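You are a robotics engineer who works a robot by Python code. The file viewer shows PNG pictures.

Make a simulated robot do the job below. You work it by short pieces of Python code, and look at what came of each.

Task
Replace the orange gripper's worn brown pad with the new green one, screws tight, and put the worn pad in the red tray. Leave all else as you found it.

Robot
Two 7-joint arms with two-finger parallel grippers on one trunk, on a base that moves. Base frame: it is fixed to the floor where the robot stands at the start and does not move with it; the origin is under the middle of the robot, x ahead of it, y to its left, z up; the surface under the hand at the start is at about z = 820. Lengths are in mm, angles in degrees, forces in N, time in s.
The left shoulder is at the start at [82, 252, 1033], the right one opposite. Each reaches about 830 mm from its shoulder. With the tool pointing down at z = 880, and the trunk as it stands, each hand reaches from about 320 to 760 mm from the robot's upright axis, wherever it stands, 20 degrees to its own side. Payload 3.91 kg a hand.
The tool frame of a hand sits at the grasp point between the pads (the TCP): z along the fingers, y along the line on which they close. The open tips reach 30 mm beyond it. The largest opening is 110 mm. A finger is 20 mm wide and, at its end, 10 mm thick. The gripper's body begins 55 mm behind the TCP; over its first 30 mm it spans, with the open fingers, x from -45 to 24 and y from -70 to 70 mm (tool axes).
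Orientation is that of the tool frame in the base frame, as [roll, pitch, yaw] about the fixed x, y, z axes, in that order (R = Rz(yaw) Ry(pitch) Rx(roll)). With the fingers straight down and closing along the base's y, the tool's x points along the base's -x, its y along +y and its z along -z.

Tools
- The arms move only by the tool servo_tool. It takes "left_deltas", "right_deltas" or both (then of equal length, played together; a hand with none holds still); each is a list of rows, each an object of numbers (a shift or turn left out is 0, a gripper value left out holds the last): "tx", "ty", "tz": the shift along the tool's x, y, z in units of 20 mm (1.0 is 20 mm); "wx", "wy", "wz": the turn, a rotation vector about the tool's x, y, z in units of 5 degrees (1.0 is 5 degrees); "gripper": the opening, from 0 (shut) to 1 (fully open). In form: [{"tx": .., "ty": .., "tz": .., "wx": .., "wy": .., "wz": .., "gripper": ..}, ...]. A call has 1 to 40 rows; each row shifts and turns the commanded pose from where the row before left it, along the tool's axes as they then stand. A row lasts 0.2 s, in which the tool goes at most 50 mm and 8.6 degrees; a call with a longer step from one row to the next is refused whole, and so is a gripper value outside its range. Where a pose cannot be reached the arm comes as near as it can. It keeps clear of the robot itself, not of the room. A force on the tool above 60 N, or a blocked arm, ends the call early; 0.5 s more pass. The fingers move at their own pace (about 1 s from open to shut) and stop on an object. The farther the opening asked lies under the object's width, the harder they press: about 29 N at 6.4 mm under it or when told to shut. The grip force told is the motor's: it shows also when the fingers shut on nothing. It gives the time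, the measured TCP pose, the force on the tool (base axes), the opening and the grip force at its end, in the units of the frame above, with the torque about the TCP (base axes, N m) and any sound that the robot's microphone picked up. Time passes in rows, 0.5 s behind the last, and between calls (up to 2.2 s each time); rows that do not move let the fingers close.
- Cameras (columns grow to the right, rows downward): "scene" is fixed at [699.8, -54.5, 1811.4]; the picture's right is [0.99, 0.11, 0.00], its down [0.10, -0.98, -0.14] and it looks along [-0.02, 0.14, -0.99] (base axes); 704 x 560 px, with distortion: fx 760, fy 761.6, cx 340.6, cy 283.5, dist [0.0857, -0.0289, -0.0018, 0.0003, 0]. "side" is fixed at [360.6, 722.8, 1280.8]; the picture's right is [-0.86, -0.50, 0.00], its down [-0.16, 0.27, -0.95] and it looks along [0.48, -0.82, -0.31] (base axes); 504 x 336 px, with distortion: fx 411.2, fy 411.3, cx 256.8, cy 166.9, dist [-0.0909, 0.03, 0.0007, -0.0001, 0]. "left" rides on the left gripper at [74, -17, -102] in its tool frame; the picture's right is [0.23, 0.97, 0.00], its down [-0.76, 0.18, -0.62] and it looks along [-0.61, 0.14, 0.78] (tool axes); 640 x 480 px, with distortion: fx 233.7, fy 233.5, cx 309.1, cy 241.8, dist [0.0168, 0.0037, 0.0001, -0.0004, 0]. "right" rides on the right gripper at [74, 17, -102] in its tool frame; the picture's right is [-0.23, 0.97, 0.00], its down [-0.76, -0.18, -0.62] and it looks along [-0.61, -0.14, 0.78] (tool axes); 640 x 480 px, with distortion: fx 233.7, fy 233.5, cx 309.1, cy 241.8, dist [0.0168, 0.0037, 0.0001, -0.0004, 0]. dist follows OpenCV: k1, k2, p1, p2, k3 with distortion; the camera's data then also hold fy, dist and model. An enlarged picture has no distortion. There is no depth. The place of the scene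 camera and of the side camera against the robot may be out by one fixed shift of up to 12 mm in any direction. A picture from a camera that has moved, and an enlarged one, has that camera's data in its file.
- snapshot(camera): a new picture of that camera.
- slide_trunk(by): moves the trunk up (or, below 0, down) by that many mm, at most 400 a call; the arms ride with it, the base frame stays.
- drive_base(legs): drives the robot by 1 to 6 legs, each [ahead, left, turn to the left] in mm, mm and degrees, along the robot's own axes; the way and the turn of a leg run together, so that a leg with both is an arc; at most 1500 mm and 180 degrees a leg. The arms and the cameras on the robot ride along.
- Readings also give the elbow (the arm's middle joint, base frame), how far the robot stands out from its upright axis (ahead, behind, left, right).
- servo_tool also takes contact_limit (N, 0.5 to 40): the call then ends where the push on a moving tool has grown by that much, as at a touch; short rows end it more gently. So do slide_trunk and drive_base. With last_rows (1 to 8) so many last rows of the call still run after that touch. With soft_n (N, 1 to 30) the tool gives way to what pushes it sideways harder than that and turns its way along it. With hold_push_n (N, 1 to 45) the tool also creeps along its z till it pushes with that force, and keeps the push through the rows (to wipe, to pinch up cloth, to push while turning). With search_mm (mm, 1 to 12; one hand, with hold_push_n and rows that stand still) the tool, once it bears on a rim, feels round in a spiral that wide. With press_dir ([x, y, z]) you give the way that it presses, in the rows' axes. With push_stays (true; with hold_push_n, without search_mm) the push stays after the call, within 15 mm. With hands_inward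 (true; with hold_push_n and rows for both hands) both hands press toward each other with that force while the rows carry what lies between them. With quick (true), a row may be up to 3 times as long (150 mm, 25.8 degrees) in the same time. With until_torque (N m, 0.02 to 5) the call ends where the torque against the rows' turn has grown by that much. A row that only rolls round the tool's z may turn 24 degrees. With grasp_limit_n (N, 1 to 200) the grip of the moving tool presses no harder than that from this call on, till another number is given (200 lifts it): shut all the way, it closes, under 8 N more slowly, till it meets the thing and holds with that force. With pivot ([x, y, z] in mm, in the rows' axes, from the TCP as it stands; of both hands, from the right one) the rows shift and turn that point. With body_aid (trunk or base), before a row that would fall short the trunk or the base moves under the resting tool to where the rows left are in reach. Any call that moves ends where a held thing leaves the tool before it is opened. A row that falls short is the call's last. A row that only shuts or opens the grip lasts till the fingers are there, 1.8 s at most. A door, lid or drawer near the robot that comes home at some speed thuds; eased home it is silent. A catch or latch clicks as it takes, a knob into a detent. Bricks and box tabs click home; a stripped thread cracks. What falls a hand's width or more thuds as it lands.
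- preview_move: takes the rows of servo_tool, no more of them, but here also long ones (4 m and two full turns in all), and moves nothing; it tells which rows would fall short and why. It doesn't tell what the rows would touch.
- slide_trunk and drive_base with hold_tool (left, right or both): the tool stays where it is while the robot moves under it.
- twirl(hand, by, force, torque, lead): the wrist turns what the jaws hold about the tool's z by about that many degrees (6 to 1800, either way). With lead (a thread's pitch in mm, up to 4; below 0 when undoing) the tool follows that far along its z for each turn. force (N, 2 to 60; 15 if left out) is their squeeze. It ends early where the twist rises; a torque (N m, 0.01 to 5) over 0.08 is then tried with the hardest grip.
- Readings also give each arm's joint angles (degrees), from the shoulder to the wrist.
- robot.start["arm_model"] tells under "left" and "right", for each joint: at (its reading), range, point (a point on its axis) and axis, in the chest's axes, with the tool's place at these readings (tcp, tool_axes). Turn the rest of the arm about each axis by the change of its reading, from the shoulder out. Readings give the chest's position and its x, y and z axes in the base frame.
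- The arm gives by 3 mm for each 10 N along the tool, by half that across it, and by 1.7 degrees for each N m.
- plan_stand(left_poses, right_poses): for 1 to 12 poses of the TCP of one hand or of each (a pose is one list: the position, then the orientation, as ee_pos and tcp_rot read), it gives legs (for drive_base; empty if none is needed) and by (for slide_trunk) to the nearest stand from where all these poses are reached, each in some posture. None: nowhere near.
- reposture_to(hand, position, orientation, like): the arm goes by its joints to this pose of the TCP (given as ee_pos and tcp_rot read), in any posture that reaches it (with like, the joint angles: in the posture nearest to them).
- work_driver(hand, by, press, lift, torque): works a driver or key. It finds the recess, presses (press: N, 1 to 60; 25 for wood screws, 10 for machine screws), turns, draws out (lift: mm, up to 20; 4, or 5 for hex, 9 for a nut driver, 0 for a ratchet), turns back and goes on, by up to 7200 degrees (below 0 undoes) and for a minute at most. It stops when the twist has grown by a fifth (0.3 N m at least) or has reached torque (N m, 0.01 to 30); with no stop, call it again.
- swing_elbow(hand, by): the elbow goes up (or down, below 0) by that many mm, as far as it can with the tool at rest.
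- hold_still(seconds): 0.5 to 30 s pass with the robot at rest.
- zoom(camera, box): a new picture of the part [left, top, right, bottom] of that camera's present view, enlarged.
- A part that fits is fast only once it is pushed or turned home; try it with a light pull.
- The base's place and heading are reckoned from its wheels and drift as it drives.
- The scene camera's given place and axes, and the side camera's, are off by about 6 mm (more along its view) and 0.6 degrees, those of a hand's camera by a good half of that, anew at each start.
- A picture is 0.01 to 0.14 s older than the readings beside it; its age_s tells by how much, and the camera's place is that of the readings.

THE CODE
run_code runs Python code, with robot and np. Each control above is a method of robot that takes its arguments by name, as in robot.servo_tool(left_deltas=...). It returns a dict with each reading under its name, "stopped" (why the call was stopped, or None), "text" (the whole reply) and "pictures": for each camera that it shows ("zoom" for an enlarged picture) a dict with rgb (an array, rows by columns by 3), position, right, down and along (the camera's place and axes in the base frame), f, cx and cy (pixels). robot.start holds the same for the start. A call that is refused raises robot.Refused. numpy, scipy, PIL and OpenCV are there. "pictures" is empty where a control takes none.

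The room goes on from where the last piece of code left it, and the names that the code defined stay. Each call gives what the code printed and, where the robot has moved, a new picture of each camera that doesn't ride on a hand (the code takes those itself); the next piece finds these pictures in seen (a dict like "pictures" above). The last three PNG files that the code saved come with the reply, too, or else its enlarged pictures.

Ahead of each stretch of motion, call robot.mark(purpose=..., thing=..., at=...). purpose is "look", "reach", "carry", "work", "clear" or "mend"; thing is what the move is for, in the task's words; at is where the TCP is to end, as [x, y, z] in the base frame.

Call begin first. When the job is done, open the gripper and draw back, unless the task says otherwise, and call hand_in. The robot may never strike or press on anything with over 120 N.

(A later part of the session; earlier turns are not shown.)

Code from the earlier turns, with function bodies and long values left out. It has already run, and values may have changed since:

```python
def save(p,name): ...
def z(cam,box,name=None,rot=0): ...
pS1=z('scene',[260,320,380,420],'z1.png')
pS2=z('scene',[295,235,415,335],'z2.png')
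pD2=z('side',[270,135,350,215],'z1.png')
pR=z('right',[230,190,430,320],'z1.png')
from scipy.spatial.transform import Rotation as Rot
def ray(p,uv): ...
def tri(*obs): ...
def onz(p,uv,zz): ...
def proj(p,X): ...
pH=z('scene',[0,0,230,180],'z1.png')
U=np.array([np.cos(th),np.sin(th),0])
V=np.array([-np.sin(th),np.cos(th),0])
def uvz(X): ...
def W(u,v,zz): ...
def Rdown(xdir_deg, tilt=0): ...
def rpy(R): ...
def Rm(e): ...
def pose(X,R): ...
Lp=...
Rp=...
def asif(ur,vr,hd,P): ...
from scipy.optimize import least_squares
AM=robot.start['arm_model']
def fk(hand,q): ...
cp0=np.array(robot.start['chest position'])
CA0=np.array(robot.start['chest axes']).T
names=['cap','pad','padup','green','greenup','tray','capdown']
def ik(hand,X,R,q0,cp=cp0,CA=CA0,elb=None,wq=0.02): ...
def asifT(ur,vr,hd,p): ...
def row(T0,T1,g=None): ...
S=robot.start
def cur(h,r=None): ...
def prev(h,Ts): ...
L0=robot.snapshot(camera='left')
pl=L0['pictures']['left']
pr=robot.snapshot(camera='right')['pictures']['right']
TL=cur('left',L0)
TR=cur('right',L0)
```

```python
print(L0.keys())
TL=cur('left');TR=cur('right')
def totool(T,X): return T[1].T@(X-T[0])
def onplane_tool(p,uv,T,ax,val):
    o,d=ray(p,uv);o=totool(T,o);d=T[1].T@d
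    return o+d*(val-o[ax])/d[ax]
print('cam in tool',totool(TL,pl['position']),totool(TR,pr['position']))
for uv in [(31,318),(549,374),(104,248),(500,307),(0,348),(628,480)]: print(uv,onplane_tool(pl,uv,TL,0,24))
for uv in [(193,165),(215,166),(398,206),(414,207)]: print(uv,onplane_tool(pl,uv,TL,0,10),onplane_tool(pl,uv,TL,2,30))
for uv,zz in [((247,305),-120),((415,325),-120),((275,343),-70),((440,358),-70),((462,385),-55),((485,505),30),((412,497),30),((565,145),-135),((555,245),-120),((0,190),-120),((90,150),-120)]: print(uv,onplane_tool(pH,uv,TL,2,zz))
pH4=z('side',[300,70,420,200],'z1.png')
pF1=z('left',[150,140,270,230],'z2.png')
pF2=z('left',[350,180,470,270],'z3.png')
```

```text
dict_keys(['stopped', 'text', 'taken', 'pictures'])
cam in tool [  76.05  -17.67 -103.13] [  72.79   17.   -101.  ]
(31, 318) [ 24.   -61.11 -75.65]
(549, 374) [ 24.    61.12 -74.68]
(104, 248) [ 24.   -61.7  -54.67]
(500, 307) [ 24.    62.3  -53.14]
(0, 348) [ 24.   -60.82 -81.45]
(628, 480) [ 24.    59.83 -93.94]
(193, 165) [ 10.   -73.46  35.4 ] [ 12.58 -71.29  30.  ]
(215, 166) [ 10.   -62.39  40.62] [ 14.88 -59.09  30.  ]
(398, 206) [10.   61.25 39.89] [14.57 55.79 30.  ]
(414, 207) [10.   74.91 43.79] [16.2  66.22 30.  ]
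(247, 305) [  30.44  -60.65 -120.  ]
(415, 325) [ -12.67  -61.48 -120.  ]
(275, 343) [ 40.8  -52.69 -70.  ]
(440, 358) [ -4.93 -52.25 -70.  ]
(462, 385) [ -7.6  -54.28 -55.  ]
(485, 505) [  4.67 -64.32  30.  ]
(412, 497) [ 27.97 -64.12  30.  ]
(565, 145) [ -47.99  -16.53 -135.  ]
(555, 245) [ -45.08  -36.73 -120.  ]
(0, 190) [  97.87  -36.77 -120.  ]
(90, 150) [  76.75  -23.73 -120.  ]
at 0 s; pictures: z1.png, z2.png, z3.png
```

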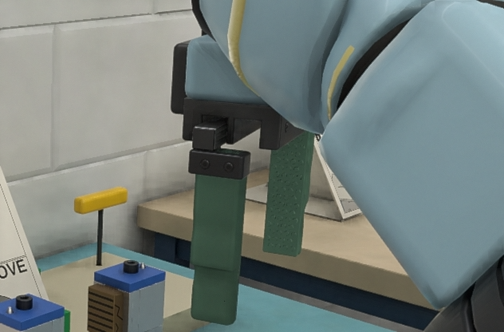

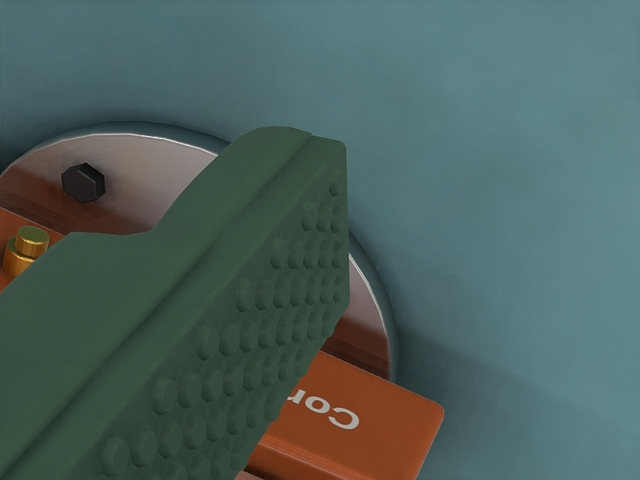

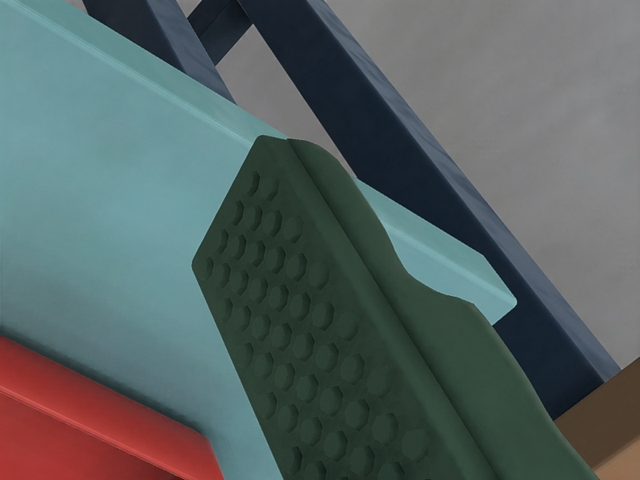

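```python
pA=z('scene',[450,470,570,560],'z1.png')
pB=z('scene',[355,430,475,525],'z2.png')
pC=z('side',[215,95,295,175],'z3.png')
```

```text
at 0 s; pictures: z1.png, z2.png, z3.png
```

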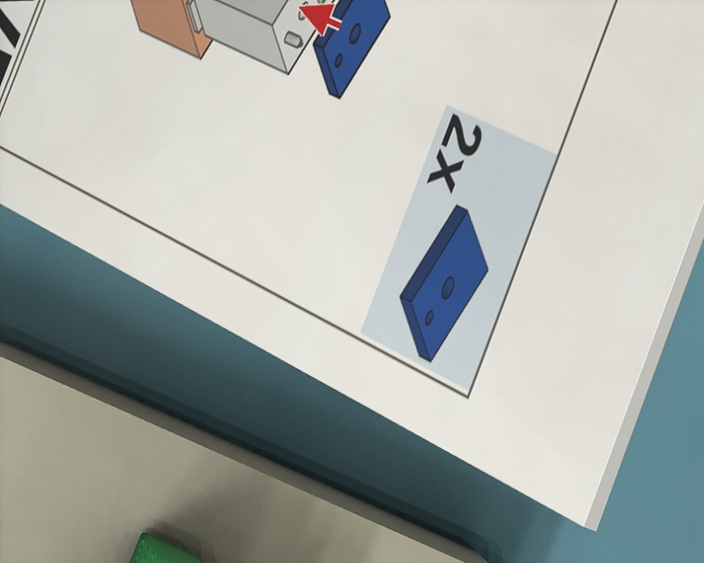

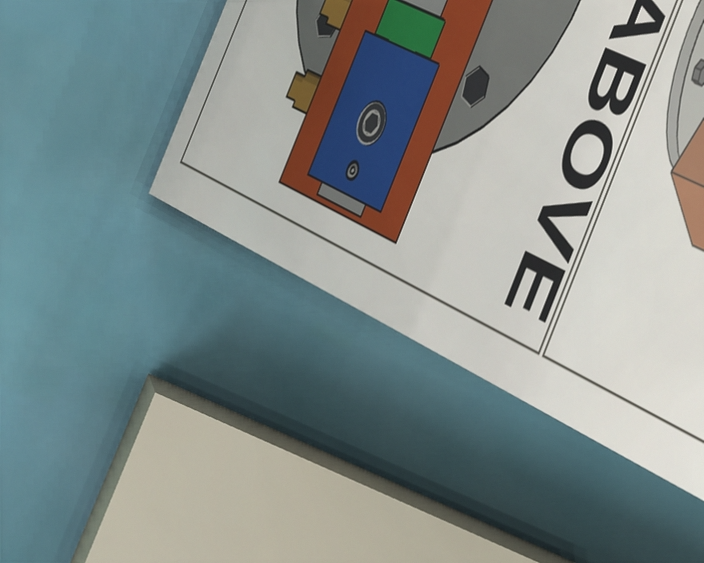

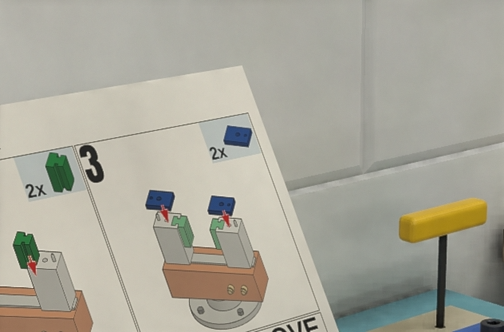

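```python
X,e=tri((pA,(584,526)),(pC,(243,66)));print('sheet top',uvz(X),e)
print('sheet bottom',uvz(onz(pB,(149,193),824)))
print('board corner top',uvz(onz(pB,(155,393),851)),'bottom',uvz(onz(pB,(149,376),821)),'far',uvz(onz(pA,(487,563),851)))
for zz in (880,888): print('pad corner',uvz(onz(pA,(145,532),zz)),uvz(onz(pA,(199,557),zz)))
print(tri((pB,(155,393)),(pR,(339,270))), tri((pB,(149,376)),(pR,(336,248))))
print('key hole',uvz(onz(pC,(441,327),851)))
print('key hole',uvz(onz(pD2,(212.5,160),851)))
# pad A
print('padA',[ (uvz(X),e) for X,e in [tri((pS1,(312,121)),(pD2,(236,206))),tri((pS1,(455,178)),(pD2,(195,195)))]])
print('capA',[uvz(onz(pS1,uv,993.4)) for uv in [(261,168),(454,252),(358,474),(164,391),(273,399)]])
print('capB',[uvz(onz(pS2,uv,994.5)) for uv in [(319,63),(507,144),(414,359),(225,278)]])
```

```text
sheet top [ 912.7    92.7  1090.49] [3.15, 3.15]
sheet bottom [764.73  95.05 824.  ]
board corner top [779.45  59.61 851.  ] bottom [779.84  59.44 821.  ] far [975.84  60.78 851.  ]
pad corner [902.56  42.38 880.  ] [914.16  42.17 880.  ]
pad corner [900.69  43.34 888.  ] [912.19  43.13 888.  ]
(array([ 762.67, -174.64,  851.38]), [2.47, 2.47]) (array([ 762.83, -174.7 ,  824.27]), [2.58, 2.58])
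key hole [ 950.27 -152.07  851.  ]
key hole [ 952.25 -153.94  851.  ]
padA [(array([635.98, 193.23, 988.29]), [0.49, 0.49]), (array([664.46, 193.3 , 986.42]), [0.74, 0.74])]
capA [array([630.56, 180.67, 993.4 ]), array([670.52, 180.51, 993.4 ]), array([670.3 , 135.23, 993.4 ]), array([630.53, 135.01, 993.4 ]), array([650.02, 141.74, 993.4 ])]
capB [array([630.96, 303.41, 994.5 ]), array([670.61, 303.06, 994.5 ]), array([670.39, 257.43, 994.5 ]), array([630.85, 257.58, 994.5 ])]
at 0 s; pictures: none, as the robot has not moved
```

```python
def show(r):
    global S
    S=r
    for h in ('left','right'):
        T=cur(h,r)
        print(h,'uvz',uvz(T[0]).round(2),'xdir',round(float(np.degrees(np.arctan2(T[1][:,0]@V,T[1][:,0]@U))),2),'z',uvz(T[1][:,2]).round(3),'F',uvz(np.array(r[h+'_contact_force'])).round(1),'Tq',r[h+'_ft_torque'],'gap',r[h+'_finger_gap'],r[h+'_gripper_force'],'q',r[h+'_joint angles'],'elb',uvz(np.array(r[h+'_elbow'])).round(0))
    print('t',r['time_s'],'stopped',r['stopped'],'chest',uvz(np.array(r['chest position'])).round(1),r['chest axes'][0],'base',r['robot x, y, heading'],r['trunk travel left (down, up)'])
    extra=[l for l in r['text'].split('\n') if not (l.startswith('left_') or l.startswith('right_') or l.startswith('time_s') or l.startswith('chest') or l.startswith('trunk') or l.startswith('robot x'))]
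    print(extra)
robot.mark(purpose='reach',thing='hex key',at=[float(a) for a in W(952,-154,935)])
r=robot.slide_trunk(by=140);show(r)
```

```text
left uvz [ 419.85  350.66 1256.6 ] xdir -163.0 z [-0.  0. -1.] F [0.6 0.1 0.2] Tq [-0.06, -0.04, 0.0] gap 109.8 0.1 q [139.9, 33.7, -82.5, 80.1, -70.2, 115.1, -127.6] elb [ 181.  486. 1311.]
right uvz [ 432.06  -40.34 1338.  ] xdir -162.9 z [-0. -0. -1.] F [-0.2 -0.7  0. ] Tq [0.01, -0.01, -0.02] gap 110.1 0.0 q [156.9, 31.9, -86.9, 87.6, -50.8, 115.4, -114.1] elb [ 374. -308. 1379.]
t 2.3 stopped None chest [  34.7   10.5 1179.8] [0.9195, 0.0, -0.3932] base [1.3, -3.9, -0.2] [-434.0, 80.0]
['stands out: [557.0, 280.0, 484.0, 471.0]']
at 2 s; pictures: scene, side
```

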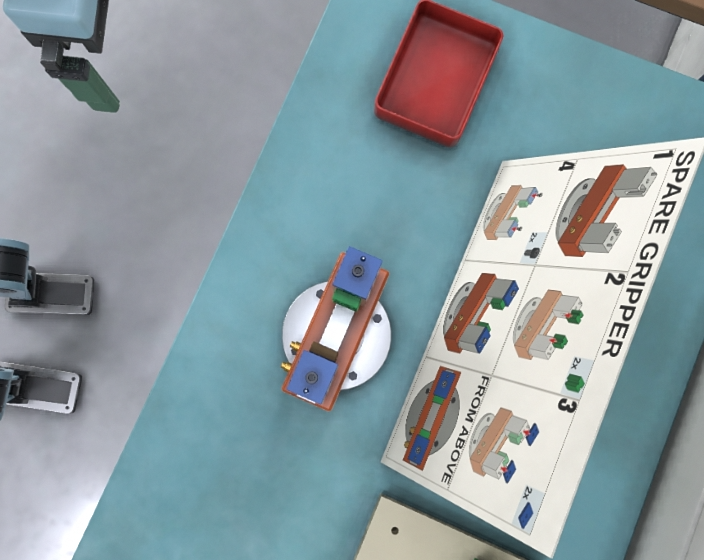

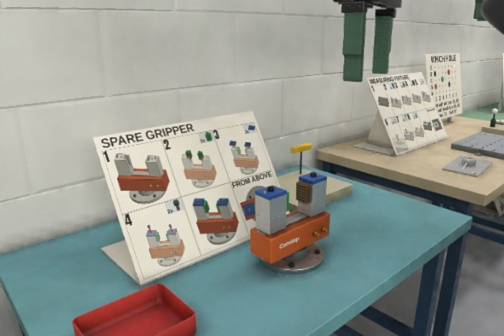

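```python
pl1=robot.snapshot(camera='left')['pictures']['left'];pr1=robot.snapshot(camera='right')['pictures']['right']
print(totool(cur('left'),pl1['position']),totool(cur('right'),pr1['position']))
save(pl1,'left.png');save(pr1,'right.png')
cp1=np.array(S['chest position']);CA1=np.array(S['chest axes']).T
Lp=[(W(650,158,1070),Rdown(-90)),(W(650,158,1017),Rdown(-90)),(W(640,200,1070),Rdown(-90)),(W(600,400,1000),Rdown(-120)),(W(640,420,852),Rdown(-120)),(W(640,560,880),Rdown(-90)),(W(640,400,1070),Rdown(-90)),(W(650,192,1070),Rdown(-90)),(W(780,10,1050),Rdown(0,-10)),(W(880,20,950),Rdown(0,-12)),(W(895,29,886),Rdown(0,-12))]
Rp=[(W(900,-150,1050),Rdown(90)),(W(952,-154,935),Rdown(90)),(W(952,-154,990),Rdown(90)),(W(650,157,1130),Rdown(90)),(W(650,157,1100),Rdown(90)),(W(650,157,1100),Rdown(0)),(W(650,157,1100),Rdown(90)),(W(650,157,1100),Rdown(170))]
for ur,vr in [(300,50),(320,50),(330,30)]:
  print(ur,vr)
  q=np.array(S['left_joint angles'])
  for p in Lp:
    X,R=asifT(ur,vr,-17.1,p);q,e,pts=ik('left',X,R,q,cp1,CA1);print(X.round(0),q.round(0),round(e,1),pts[3].round(0)+[ur,vr,0])
  q=np.array(S['right_joint angles'])
  for p in Rp:
    X,R=asifT(ur,vr,-17.1,p);q,e,pts=ik('right',X,R,q,cp1,CA1);print(X.round(0),q.round(0),round(e,1),pts[3].round(0)+[ur,vr,0])
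  for h,P in (('left',Lp),('right',Rp)):
    try: print(prev(h,[asifT(ur,vr,-17.1,p) for p in P])['text'])
    except Exception as ex: print(ex)
```

```text
[  73.67  -17.75 -102.03] [ 74.42  17.43 -99.94]
300 50
[ 350.  108. 1070.] [136.  34. -97. 127. -71.  84.   0.] 0.0 [ 624.  465. 1283.]
[ 350.  108. 1017.] [ 131.   34. -102.  129.  -79.   80.    3.] 0.0 [ 635.  462. 1257.]
[ 340.  150. 1070.] [137.  43. -97. 132. -71.  85.  -2.] 0.0 [ 598.  505. 1276.]
[ 300.  350. 1000.] [ 131.   88. -104.  142.  -86.   92.  -65.] 0.0 [ 398.  633. 1178.]
[340. 370. 852.] [ 113.   80. -117.  128. -107.   69.  -69.] 0.0 [ 440.  625. 1159.]
[340. 510. 880.] [ 117.   95. -112.  114.  -98.   74.  -69.] 0.0 [ 355.  636. 1161.]
[ 340.  350. 1070.] [137.  80. -97. 132. -76.  99. -37.] 0.0 [ 436.  624. 1204.]
[ 350.  142. 1070.] [135.  41. -95. 130. -72.  87.  -3.] 0.0 [ 608.  498. 1269.]
[ 480.  -40. 1050.] [ 134.    6. -103.   91.  -79.   78.   83.] 0.0 [ 670.  305. 1282.]
[580. -30. 950.] [ 121.    1. -110.   69.  -86.   70.   68.] 0.0 [ 686.  277. 1208.]
[595. -21. 886.] [ 114.   -1. -113.   62.  -89.   65.   65.] 0.0 [ 687.  269. 1168.]
[ 600. -200. 1050.] [ 132.   27. -110.   72.  -71.   84.  -49.] 0.0 [ 650. -330. 1260.]
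[ 652. -204.  935.] [ 118.   19. -112.   52.  -73.   77.  -59.] 0.0 [ 678. -283. 1187.]
[ 652. -204.  990.] [ 123.   19. -111.   53.  -72.   82.  -59.] 0.0 [ 675. -286. 1216.]
[ 350.  107. 1130.] [149.  -4. -99.  92. -54.  79.   0.] 0.0 [ 626. -148. 1359.]
[ 350.  107. 1100.] [ 147.   -5. -101.   94.  -57.   76.    1.] 0.0 [ 633. -146. 1348.]
[ 350.  107. 1100.] [ 165.  -11. -118.   94.  -33.   61.   76.] 0.0 [ 564. -112. 1416.]
[ 350.  107. 1100.] [ 152.   -6. -106.   94.  -51.   72.   -2.] 0.0 [ 617. -139. 1369.]
[ 350.  107. 1100.] [142.  -4. -96.  94. -62.  81. -76.] 0.0 [ 646. -149. 1327.]
every row is in reach
every row is in reach
320 50
[ 330.  108. 1070.] [138.  34. -97. 131. -70.  82.   4.] 0.0 [ 641.  465. 1291.]
[ 330.  108. 1017.] [ 133.   34. -102.  133.  -79.   78.    6.] 0.0 [ 653.  461. 1264.]
[ 320.  150. 1070.] [139.  43. -98. 136. -70.  84.   0.] 0.0 [ 614.  507. 1282.]
[ 280.  350. 1000.] [ 157.   90. -130.  144.  -85.   93.  -66.] 6.8 [ 404.  635. 1174.]
[320. 370. 852.] [ 135.   80. -142.  132. -108.   65.  -66.] 0.0 [ 456.  626. 1179.]
[320. 510. 880.] [ 138.  101. -130.  117. -101.   78.  -70.] 0.0 [ 348.  633. 1138.]
[ 320.  350. 1070.] [ 156.   82. -116.  136.  -74.   97.  -36.] 0.0 [ 437.  628. 1212.]
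[ 330.  142. 1070.] [ 147.   40. -107.  133.  -67.   77.   -3.] 0.0 [ 607.  492. 1319.]
[ 460.  -40. 1050.] [ 147.    2. -117.   95.  -65.   64.   82.] 0.0 [ 658.  284. 1348.]
[560. -30. 950.] [ 132.   -3. -125.   75.  -72.   58.   70.] 0.0 [ 694.  261. 1261.]
[575. -21. 886.] [ 124.   -4. -128.   69.  -75.   54.   69.] 0.0 [ 702.  254. 1217.]
[ 580. -200. 1050.] [ 133.   30. -110.   79.  -71.   84.  -45.] 0.0 [ 662. -345. 1264.]
[ 632. -204.  935.] [ 119.   23. -113.   61.  -75.   75.  -54.] 0.0 [ 692. -304. 1195.]
[ 632. -204.  990.] [ 124.   23. -111.   62.  -73.   80.  -54.] 0.0 [ 688. -307. 1223.]
[ 330.  107. 1130.] [150.  -4. -98.  95. -54.  78.   3.] 0.0 [ 642. -148. 1365.]
[ 330.  107. 1100.] [ 148.   -5. -100.   97.  -56.   75.    5.] 0.0 [ 649. -145. 1354.]
[ 330.  107. 1100.] [ 167.  -11. -117.   97.  -32.   60.   77.] 0.0 [ 574. -111. 1424.]
[ 330.  107. 1100.] [ 153.   -6. -105.   97.  -51.   70.    1.] 0.0 [ 631. -139. 1376.]
[ 330.  107. 1100.] [142.  -4. -95.  97. -62.  80. -73.] 0.0 [ 664. -149. 1331.]
left hand would fall short: row 4, 5 (row 4: joint 4 at its end (1 is at the shoulder); short by 123.0 mm and 17.0 degrees; another posture of the arm reaches the last pose; with body_aid the robot looks for a place from which the rows are in reach)
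every row is in reach
330 30
[ 320.  128. 1070.] [138.  38. -97. 134. -70.  83.   3.] 0.0 [ 639.  465. 1288.]
[ 320.  128. 1017.] [ 133.   38. -102.  136.  -79.   79.    6.] 0.0 [ 652.  462. 1261.]
[ 310.  170. 1070.] [139.  47. -97. 139. -69.  85.  -1.] 0.0 [ 609.  507. 1277.]
[ 270.  370. 1000.] [ 160.   97. -130.  144.  -86.   98.  -71.] 6.9 [ 387.  615. 1146.]
[310. 390. 852.] [ 139.   85. -145.  132. -109.   67.  -71.] 0.0 [ 435.  612. 1169.]
[310. 530. 880.] [ 141.  104. -131.  116. -102.   81.  -75.] 0.0 [ 341.  610. 1126.]
[ 310.  370. 1070.] [ 158.   87. -116.  136.  -75.  101.  -40.] 0.0 [ 426.  613. 1194.]
[ 320.  162. 1070.] [ 148.   44. -108.  137.  -67.   78.   -4.] 0.0 [ 602.  492. 1314.]
[ 450.  -20. 1050.] [ 148.    5. -117.  100.  -67.   64.   83.] 0.0 [ 667.  285. 1351.]
[550. -10. 950.] [ 133.    1. -125.   81.  -75.   58.   73.] 0.0 [ 704.  263. 1268.]
[565.  -1. 886.] [ 126.   -0. -129.   75.  -78.   53.   71.] 0.0 [ 714.  256. 1225.]
[ 570. -180. 1050.] [ 133.   29. -110.   81.  -71.   83.  -42.] 0.0 [ 674. -359. 1268.]
[ 622. -184.  935.] [ 120.   22. -113.   65.  -75.   75.  -51.] 0.0 [ 703. -320. 1199.]
[ 622. -184.  990.] [ 125.   22. -112.   65.  -73.   80.  -51.] 0.0 [ 698. -323. 1227.]
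[ 320.  127. 1130.] [150.  -8. -97.  93. -54.  79.   4.] 0.0 [ 649. -149. 1363.]
[ 320.  127. 1100.] [148.  -8. -99.  95. -56.  75.   6.] 0.0 [ 655. -145. 1352.]
[ 320.  127. 1100.] [ 167.  -14. -115.   95.  -31.   60.   79.] 0.0 [ 581. -114. 1420.]
[ 320.  127. 1100.] [ 153.   -9. -103.   95.  -50.   71.    2.] 0.0 [ 638. -140. 1374.]
[ 320.  127. 1100.] [142.  -8. -95.  95. -61.  80. -71.] 0.0 [ 670. -149. 1329.]
left hand would fall short: row 4, 5 (row 4: joint 4 at its end (1 is at the shoulder); short by 158.0 mm and 22.0 degrees; another posture of the arm reaches the last pose; with body_aid the robot looks for a place from which the rows are in reach)
every row is in reach
at 2 s; pictures: scene, side, left.png, right.png
```

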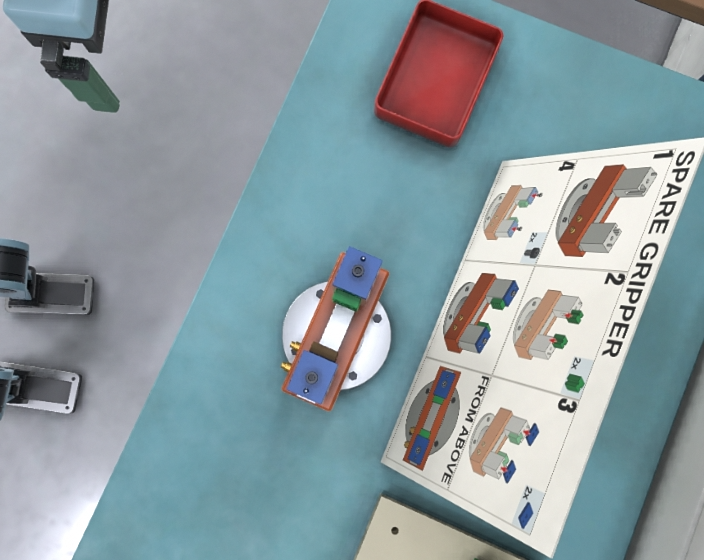

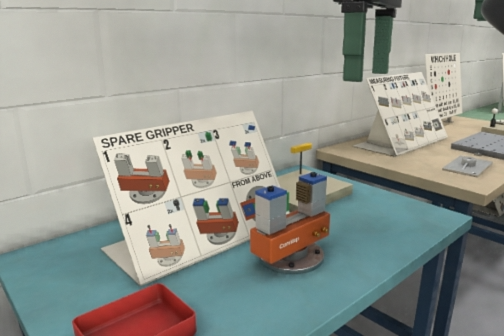

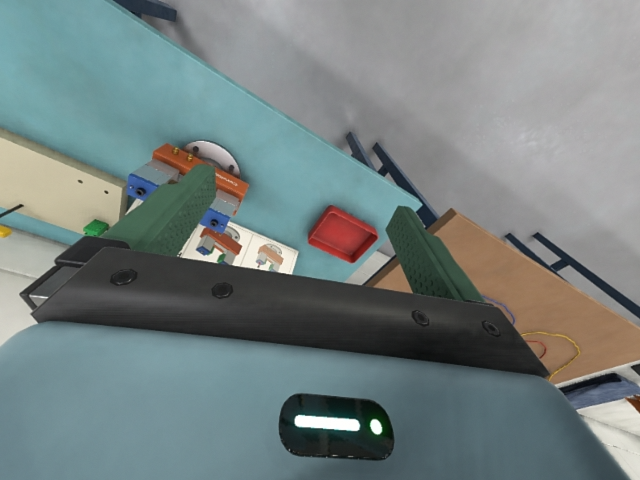

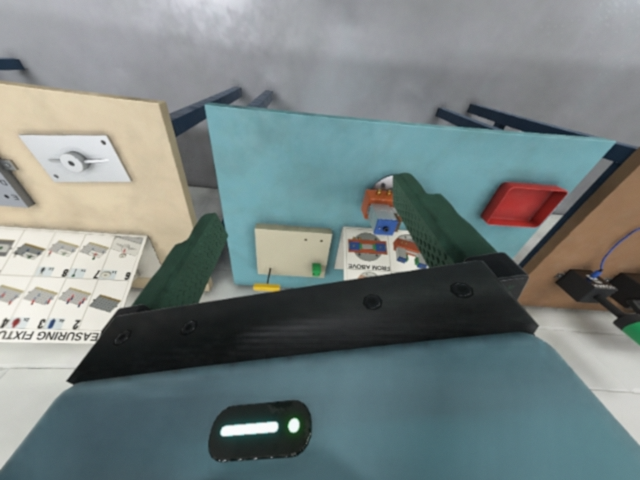

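```python
print(pl1['position'],pr1['position'])
pR2=z('right',[235,210,345,300],'z1.png')
pL2=z('left',[0,160,125,250],'z2.png')
pR3=z('right',[335,165,445,255],'z3.png')
```

```text
[ 430.7  193.9 1358.6] [ 327.2 -148.  1438.3]
at 2 s; pictures: z1.png, z2.png, z3.png
```

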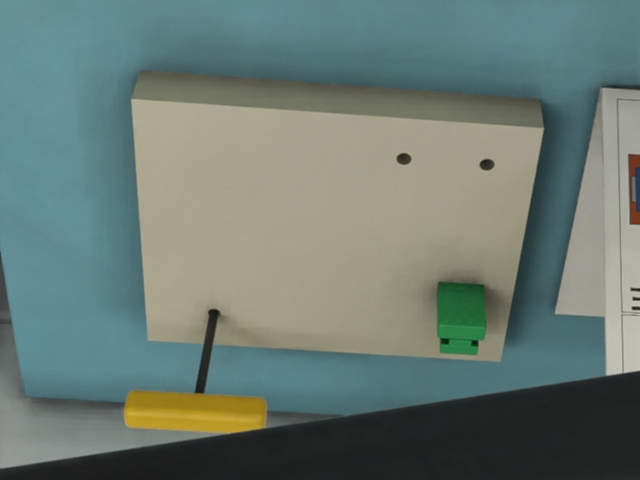

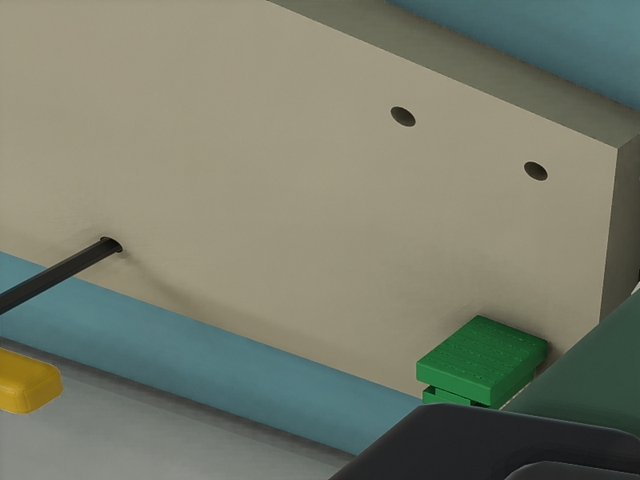

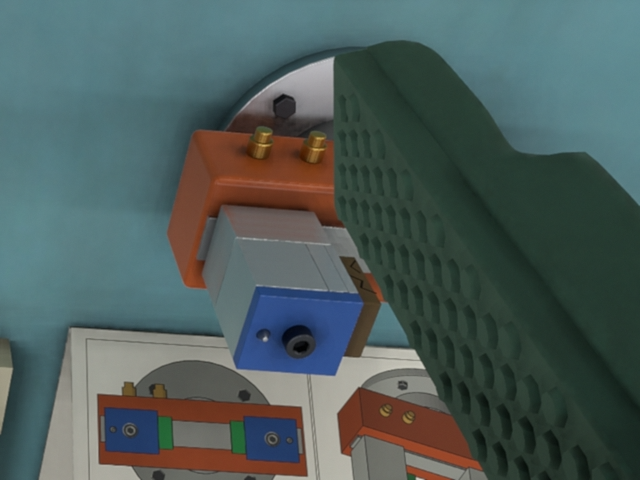

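```python
for n,(X,e) in dict(keyhole=tri((pR2,(213,313)),(pL2,(111,244))),h1=tri((pR2,(487,164.5)),(pL2,(536,171))),h2=tri((pR2,(404,158.5)),(pL2,(403,116.5)))).items(): print(n,uvz(X),e)
print(uvz(onz(pR2,(213,313),851)),uvz(onz(pR2,(404,158.5),851)),uvz(onz(pR2,(487,164.5),851)))
tg=W(298,50,0)[:2];d=tg-np.array([0.5,-2]);a=np.radians(8.5)
leg=np.array([[np.cos(a),-np.sin(a)],[np.sin(a),np.cos(a)]])@d/0.9963
print(leg)
robot.mark(purpose='reach',thing='hex key',at=[float(a) for a in W(952,-154,935)])
r=robot.drive_base(legs=[[float(leg[0]),float(leg[1]),-17.0]]);show(r)
```

```text
keyhole [ 963.41 -143.89  840.28] [1.15, 1.15]
h1 [820.34  26.73 842.97] [0.17, 0.17]
h2 [819.24 -23.79 843.5 ] [0.47, 0.47]
[ 950.94 -142.18  851.  ] [812.83 -24.14 851.  ] [813.87  25.73 851.  ]
[302.46   6.81]
left uvz [ 799.51  264.37 1258.7 ] xdir -179.7 z [ 0.  0. -1.] F [-0.5 -0.1 -0.3] Tq [-0.02, -0.04, 0.03] gap 109.8 0.0 q [140.0, 33.6, -82.4, 80.0, -70.2, 115.2, -127.6] elb [ 608.  463. 1307.]
right uvz [ 696.26 -114.22 1339.3 ] xdir -179.7 z [ 0. -0. -1.] F [ 0.3 -0.2 -0.4] Tq [0.03, -0.01, -0.01] gap 110.1 0.0 q [157.0, 31.8, -86.9, 87.6, -50.8, 115.4, -114.0] elb [ 566. -354. 1380.]
t 5.0 stopped None chest [ 332.1   49.7 1179.9] [0.8806, -0.2659, -0.3921] base [296.3, -40.0, -17.0] [-433.0, 82.0]
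['stands out: [555.0, 280.0, 484.0, 471.0]']
at 5 s; pictures: scene, side
```

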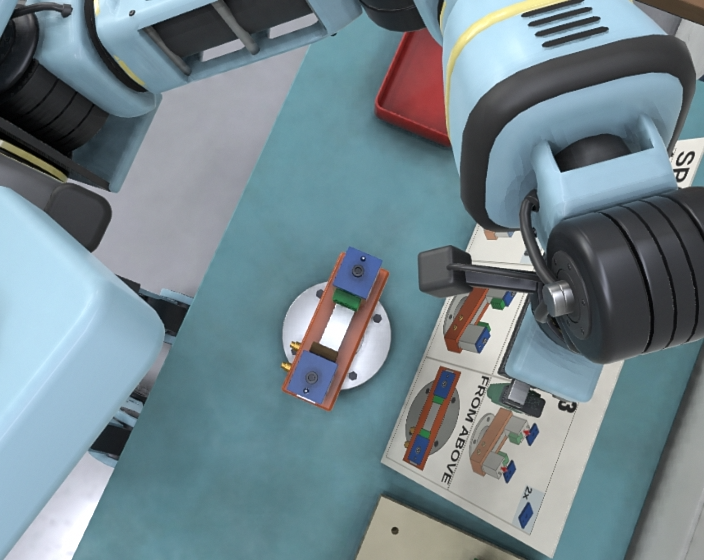

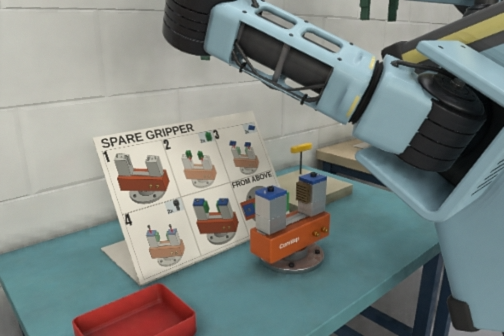

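```python
def snap(c,name=None):
    p=robot.snapshot(camera=c)['pictures'][c]
    if name: save(p,name)
    return p
pl2=snap('left','left.png');pr2=snap('right','right.png')
print(uvz(pl2['position']),uvz(pr2['position']))
print(totool(cur('left'),pl2['position']),totool(cur('right'),pr2['position']))
def zat(c,X,half=55,name=None,p=None):
    p=p or snap(c);u,v=proj(p,X);H,Wd=p['rgb'].shape[:2];hv=half*H/Wd
    u=np.clip(u,half,Wd-half);v=np.clip(v,hv,H-hv)
    return z(c,[int(u-half),int(v-hv),int(u+half),int(v+hv)],name)
```

```text
[ 724.04  247.12 1360.6 ] [ 621.3   -96.37 1440.4 ]
[  75.37  -16.86 -102.03] [  74.87   18.24 -101.1 ]
at 5 s; pictures: left.png, right.png
```

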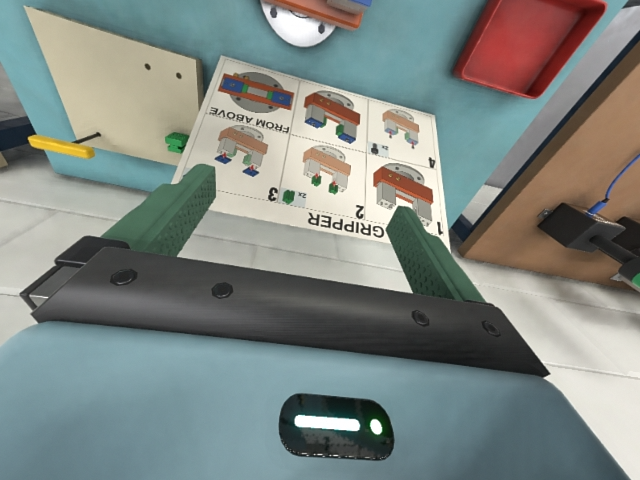

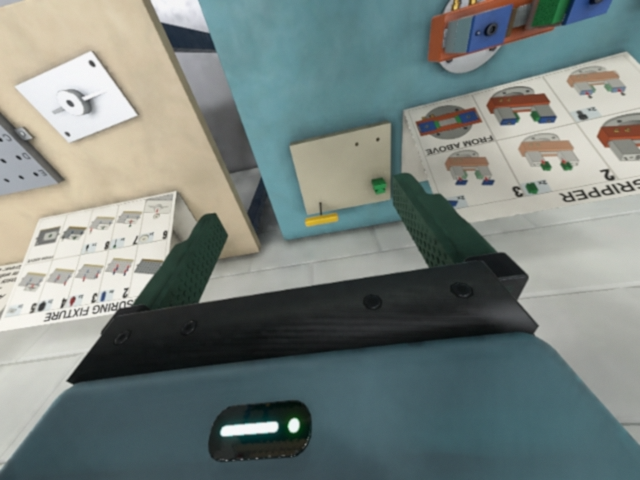

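```python
pR4=z('right',[285,115,435,230],'z1.png')
pL3=z('left',[15,95,125,180],'z2.png')
pL4=z('left',[110,45,260,165],'z3.png')
```

```text
at 5 s; pictures: z1.png, z2.png, z3.png
```

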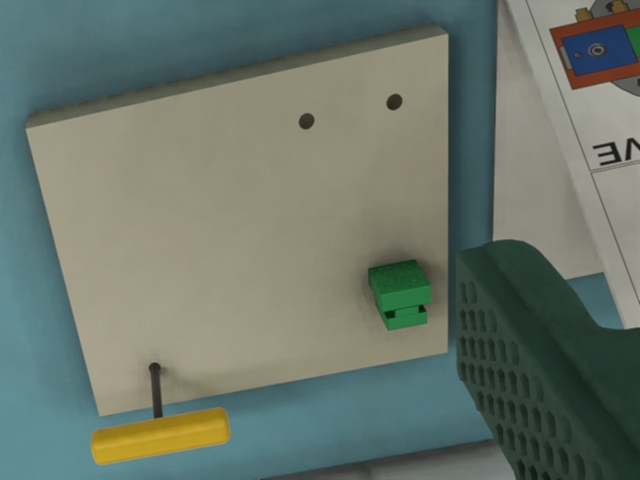

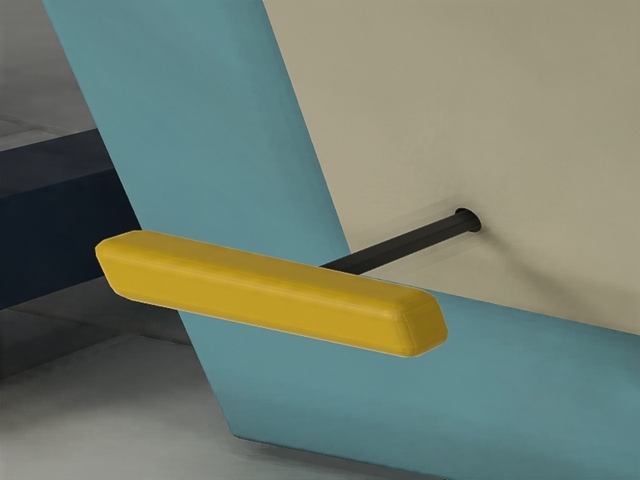

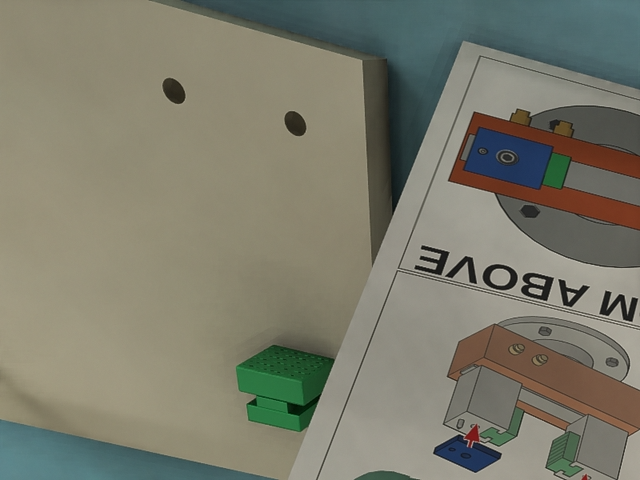

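```python
pR5=z('right',[440,0,550,80],'z1.png')
pRf1=z('right',[160,190,270,270],'z2.png')
pRf2=z('right',[360,155,470,240],'z3.png')
TR2=cur('right');TL2=cur('left')
```

```text
at 5 s; pictures: z1.png, z2.png, z3.png
```

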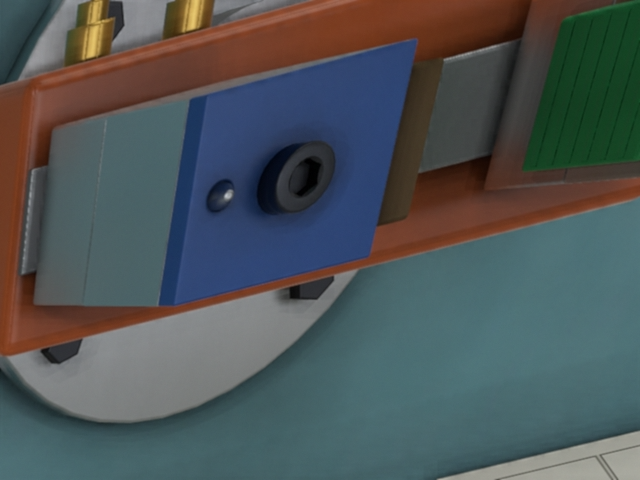

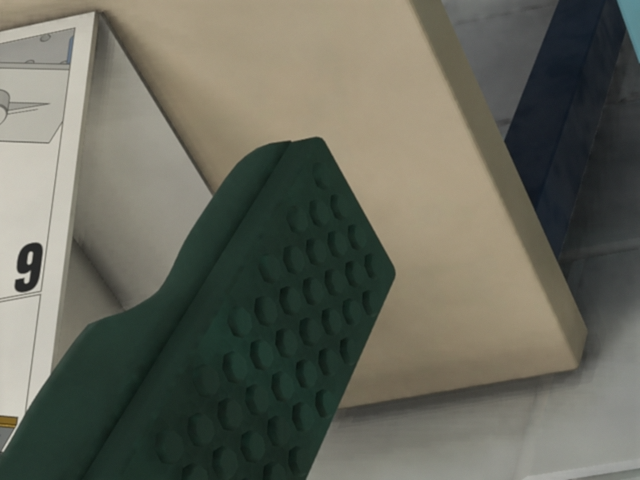

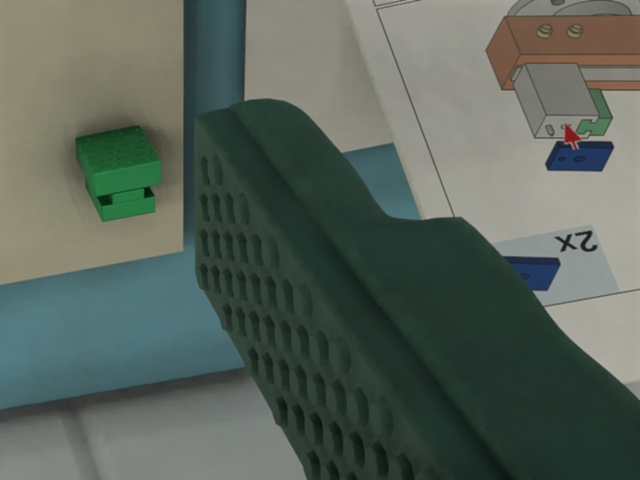

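```python
def camR(p): 
    M=np.column_stack([p['right'],p['down'],p['along']]);u_,s_,vt=np.linalg.svd(M);return u_@vt
def cray(p,uv):
    o,d=ray(p,uv);return camR(p).T@d
TL0=cur('left',robot.start);TR0=cur('right',robot.start)
for n,p,T in (('L',pl,TL0),('L',pl2,TL2),('R',pr,TR0),('R',pr2,TR2)): print(n,(T[1].T@camR(p)).T.round(4).tolist())
def nomR(s):
    c=np.array([74,17*s,-102.]);al=-c/np.linalg.norm(c)
    return al
RcL=Rot.from_matrix([TL0[1].T@camR(pl),TL2[1].T@camR(pl2)]).mean().as_matrix()
RcR=Rot.from_matrix([TR0[1].T@camR(pr),TR2[1].T@camR(pr2)]).mean().as_matrix()
FO={'left':[(pF1,(346,141),(1,-1)),(pF1,(349,305),(-1,-1)),(pF2,(259,134),(1,1)),(pF2,(191,263),(-1,1))],
    'right':[(pRf1,(323,137),(1,-1)),(pRf1,(397,272),(-1,-1)),(pRf2,(196,114),(1,1)),(pRf2,(197,285),(-1,1))]}
for h,Rc,c0 in (('left',RcL,np.array([74,-17,-102.])),('right',RcR,np.array([74,17,-102.]))):
    for p,uv,(sx,sy) in FO[h]:
        d=Rc@cray(p,uv);print(h,c0+d*(55*sy-c0[1])/d[1],c0+d*(30-c0[2])/d[2])
    def f(x):
        R=Rot.from_rotvec(np.radians(x[3:6])).as_matrix()@Rc;e=[]
        for p,uv,(sx,sy) in FO[h]:
            d=R@cray(p,uv);v=np.array([x[6]*sx,55*sy,30])-x[:3];e+=list(np.cross(d,v)/0.3)
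        return np.array(e+list(x[3:6]/0.3)+list((x[:3]-c0)/3))
    s=least_squares(f,np.r_[c0,0,0,0,10]);print(h,s.x,s.fun.round(1))
for n,(X,e) in dict(keyhole=tri((pR4,(154.5,368)),(pL3,(468,220))),h1=tri((pR4,(394.5,101.5)),(pL4,(295,123))),h2=tri((pR4,(306.5,121)),(pL4,(174,91)))).items(): print(n,uvz(X),e)
print(uvz(onz(pR5,(306,176),1002)))
```

```text
L [[0.2261, 0.9741, -0.0004], [-0.7616, 0.1765, -0.6235], [-0.6073, 0.1413, 0.7818]]
L [[0.2282, 0.9736, -0.0009], [-0.7617, 0.178, -0.623], [-0.6064, 0.1428, 0.7823]]
R [[-0.2287, 0.9735, 0.0017], [-0.7622, -0.178, -0.6224], [-0.6056, -0.1436, 0.7827]]
R [[-0.2271, 0.9739, 0.0004], [-0.7624, -0.1775, -0.6223], [-0.606, -0.1417, 0.7828]]
left [ 17.43 -55.    20.74] [ 13.16 -57.87  30.  ]
left [ -1.34 -55.    20.86] [ -6.94 -57.83  30.  ]
left [14.4  55.   28.69] [13.8  55.72 30.  ]
left [-4.81 55.   28.48] [-5.73 55.84 30.  ]
left [ 68.43 -15.62 -97.71  -0.18  -0.07   0.27   9.59] [-0.1 -0.1 -0.1 -0.3  0.6  0.   0.   0.  -0.   0.1 -0.6  0.4 -0.6 -0.2  0.9 -1.9  0.5  1.4]
right [ 14.47 -55.    20.02] [  9.6  -60.89  30.  ]
right [ -3.22 -55.    19.74] [ -9.73 -61.07  30.  ]
right [ 3.92 55.   41.02] [ 9.33 52.07 30.  ]
right [-18.89  55.    41.55] [-11.42  51.94  30.  ]
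right [ 72.64  20.74 -98.51   0.09   0.03  -0.34   9.74] [ 0.1  0.6  0.4 -0.1 -1.1 -0.7  0.1 -0.7  0.2  0.1  1.2 -0.3  0.3  0.1 -1.1 -0.5  1.2  1.2]
keyhole [ 952.97 -139.13  843.14] [0.11, 0.11]
h1 [810.8   29.33 845.98] [1.28, 1.28]
h2 [810.76 -21.12 845.81] [0.95, 0.95]
[ 654.35  153.04 1002.  ]
at 5 s; pictures: none, as the robot has not moved
```

```python
from scipy.spatial.transform import Slerp
C0={'left':np.array([74,-17,-102.]),'right':np.array([74,17,-102.])}
RC0={'left':RcL,'right':RcR}
CAL={'left':np.array([68.43,-15.62,-97.71,-0.18,-0.07,0.27]),'right':np.array([72.64,20.74,-98.51,0.09,0.03,-0.34])}
def meas(h,p,r=None):
    X,R=cur(h,r);R2=camR(p)@RC0[h].T
    Rr=Rot.from_matrix([R,R2]).mean().as_matrix()
    return (X+(np.array(p['position'])-Rr@C0[h]))/2,Rr
def fix(p,h,T,cal=None):
    cal=CAL[h] if cal is None else cal
    Rc=T[1]@Rot.from_rotvec(np.radians(cal[3:6])).as_matrix()@RC0[h]
    q=dict(p);q['position']=T[0]+T[1]@cal[:3];q['right'],q['down'],q['along']=Rc.T
    return q
CMD={'left':meas('left',pl2),'right':meas('right',pr2)}
TL2=CMD['left'];TR2=CMD['right']
for n,(a,b,c,d) in dict(keyhole=(pR4,(154.5,368),pL3,(468,220)),h1=(pR4,(394.5,101.5),pL4,(295,123)),h2=(pR4,(306.5,121),pL4,(174,91)),hmid=(pR4,(162,438),pL3,(262,303))).items():
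    X,e=tri((fix(a,'right',TR2),b),(fix(c,'left',TL2),d));print(n,uvz(X),e)
def interp(Ts,n,ease=True):
    # smooth path through poses Ts (rounded corners), n steps
    P=np.array([t[0] for t in Ts]);Rs=Rot.from_matrix([t[1] for t in Ts])
    d=[max(np.linalg.norm(P[i+1]-P[i]),np.degrees((Rs[i].inv()*Rs[i+1]).magnitude())*4.5,1e-3) for i in range(len(Ts)-1)]
    s=np.r_[0,np.cumsum(d)];s/=s[-1];sl=Slerp(s,Rs)
    t=np.arange(1,n+1)/n
    if ease:
        a=0.25;vm=1/(1-a)
        t=np.where(t<a,vm*t*t/(2*a),np.where(t>1-a,1-vm*(1-t)**2/(2*a),vm*(t-a/2)))
    t=np.clip(t,0,1)
    return [(np.array([np.interp(k,s,P[:,j]) for j in range(3)]),sl([k])[0].as_matrix()) for k in t]
def plen(Ts):
    return sum(max(np.linalg.norm(b[0]-a[0]),np.degrees(Rot.from_matrix(a[1].T@b[1]).magnitude())*4.5) for a,b in zip(Ts,Ts[1:]))
def mkrows(h,way,n=None,step=26,g=None,ease=True,gfrom=None):
    Ts=[CMD[h]]+list(way)
    n=n or int(np.clip(np.ceil(plen(Ts)/step)+1,2,40))
    ps=interp(Ts,n,ease);rows=[];T=CMD[h]
    for i,p in enumerate(ps):
        rows.append(row(T,p,None if g is None or (gfrom is not None and i<gfrom*n) else g/110));T=p
    return rows,ps
LOG=[]
def go(left=None,right=None,gl=None,gr=None,n=None,step=26,ease=True,check=True,quiet=False,gfrom=None,**kw):
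    ways={h:w for h,w in (('left',left),('right',right)) if w is not None}
    ways={h:(w if isinstance(w,list) else [w]) for h,w in ways.items()}
    if n is None: n=max(int(np.clip(np.ceil(plen([CMD[h]]+w)/step)+1,2,40)) for h,w in ways.items())
    args={};ends={}
    for h,w in ways.items():
        rows,ps=mkrows(h,w,n=n,g=gl if h=='left' else gr,ease=ease,gfrom=gfrom);args[h+'_deltas']=rows;ends[h]=ps[-1]
    if check:
        t=robot.preview_move(**args)['text']
        if 'every row is in reach' not in t: print('PREVIEW:',t);return None
    r=robot.servo_tool(**args,**kw)
    global S;S=r
    for h in ways: CMD[h]=ends[h]
    if not quiet: show(r)
    for h in ways:
        T=cur(h,r);print(h,'meas-cmd',uvz(T[0]-CMD[h][0]).round(2),uvz(np.degrees(Rot.from_matrix(T[1]@CMD[h][1].T).as_rotvec())).round(2))
        LOG.append((h,CMD[h],T))
    return r
def mark(purpose,thing,X): robot.mark(purpose=purpose,thing=thing,at=[float(a) for a in X])
```

```text
keyhole [ 955.95 -135.51  839.79] [1.0, 1.0]
h1 [814.48  32.36 840.7 ] [1.02, 1.02]
h2 [814.49 -18.18 840.38] [1.04, 1.04]
hmid [ 953.9  -133.68  933.99] [2.46, 2.46]
at 5 s; pictures: none, as the robot has not moved
```

```python
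mark('reach','hex key',W(954,-136,930))
r=go(right=[(W(954,-136,1020),Rdown(90))],gr=56)
pr3=snap('right','right.png');TR3=CMD['right']
print(uvz(meas('right',pr3)[0]))
```

```text
left uvz [ 800.04  264.33 1258.6 ] xdir -179.7 z [ 0.  0. -1.] F [ 0.2  0.2 -0.3] Tq [-0.02, -0.05, 0.01] gap 109.8 0.0 q [140.6, 33.5, -82.2, 79.8, -70.1, 115.6, -127.5] elb [ 610.  463. 1308.]
right uvz [ 953.31 -136.94 1020.2 ] xdir 89.9 z [-0. -0. -1.] F [ 0.  -0.8  1.1] Tq [-0.01, -0.01, 0.0] gap 56.1 0.1 q [126.4, 16.4, -112.5, 50.1, -68.6, 84.1, -59.4] elb [ 677. -266. 1232.]
t 8.8 stopped None chest [ 334.1   51.3 1177.4] [0.8779, -0.2651, -0.3987] base [296.5, -40.0, -17.0] [-433.0, 82.0]
["right joints allow a turn about the tool's z of: [240.0, -110.0]", 'stands out: [712.0, 280.0, 483.0, 397.0]']
right meas-cmd [-0.69 -0.94  0.2 ] [-0.2  0.1 -0.1]
[ 953.71 -137.01 1018.86]
at 9 s; pictures: scene, side, right.png
```

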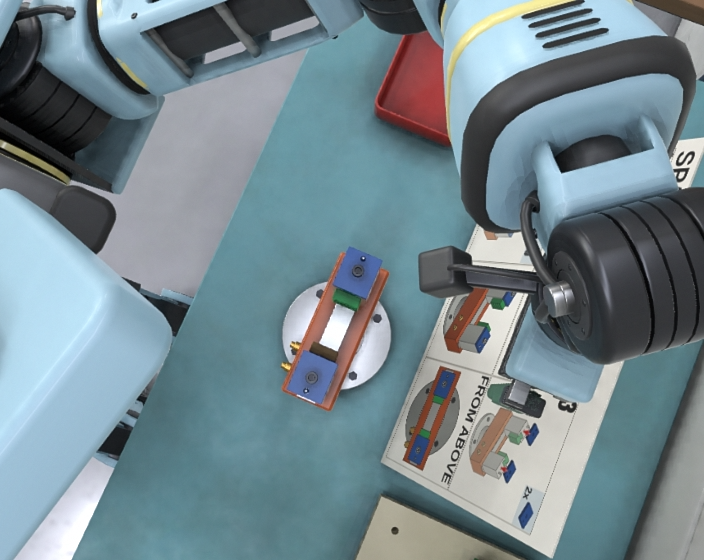

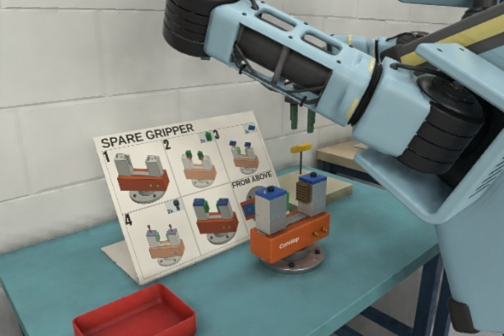

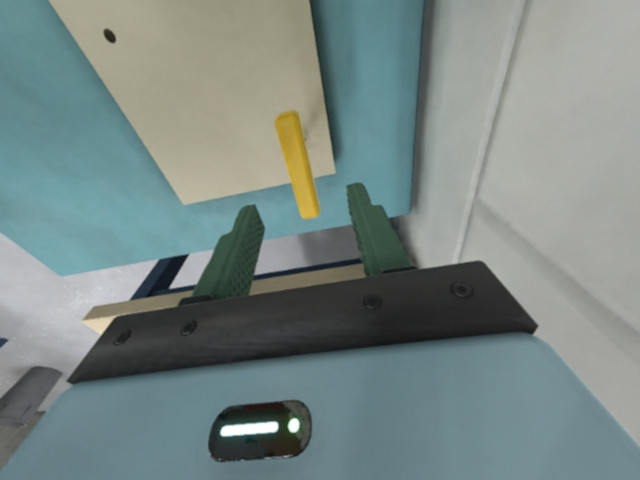

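```python
pR6=z('right',[220,100,390,228],'z1.png')
pL5=z('left',[10,60,170,180],'z2.png');pl3=snap('left');TL3=meas('left',pl3)
pD5=z('side',[262,110,352,190],'z3.png')
print(uvz(TL3[0]),uvz(TL2[0]))
```

```text
[ 799.34  264.42 1258.61] [ 798.8   264.47 1258.71]
at 9 s; pictures: z1.png, z2.png, z3.png
```

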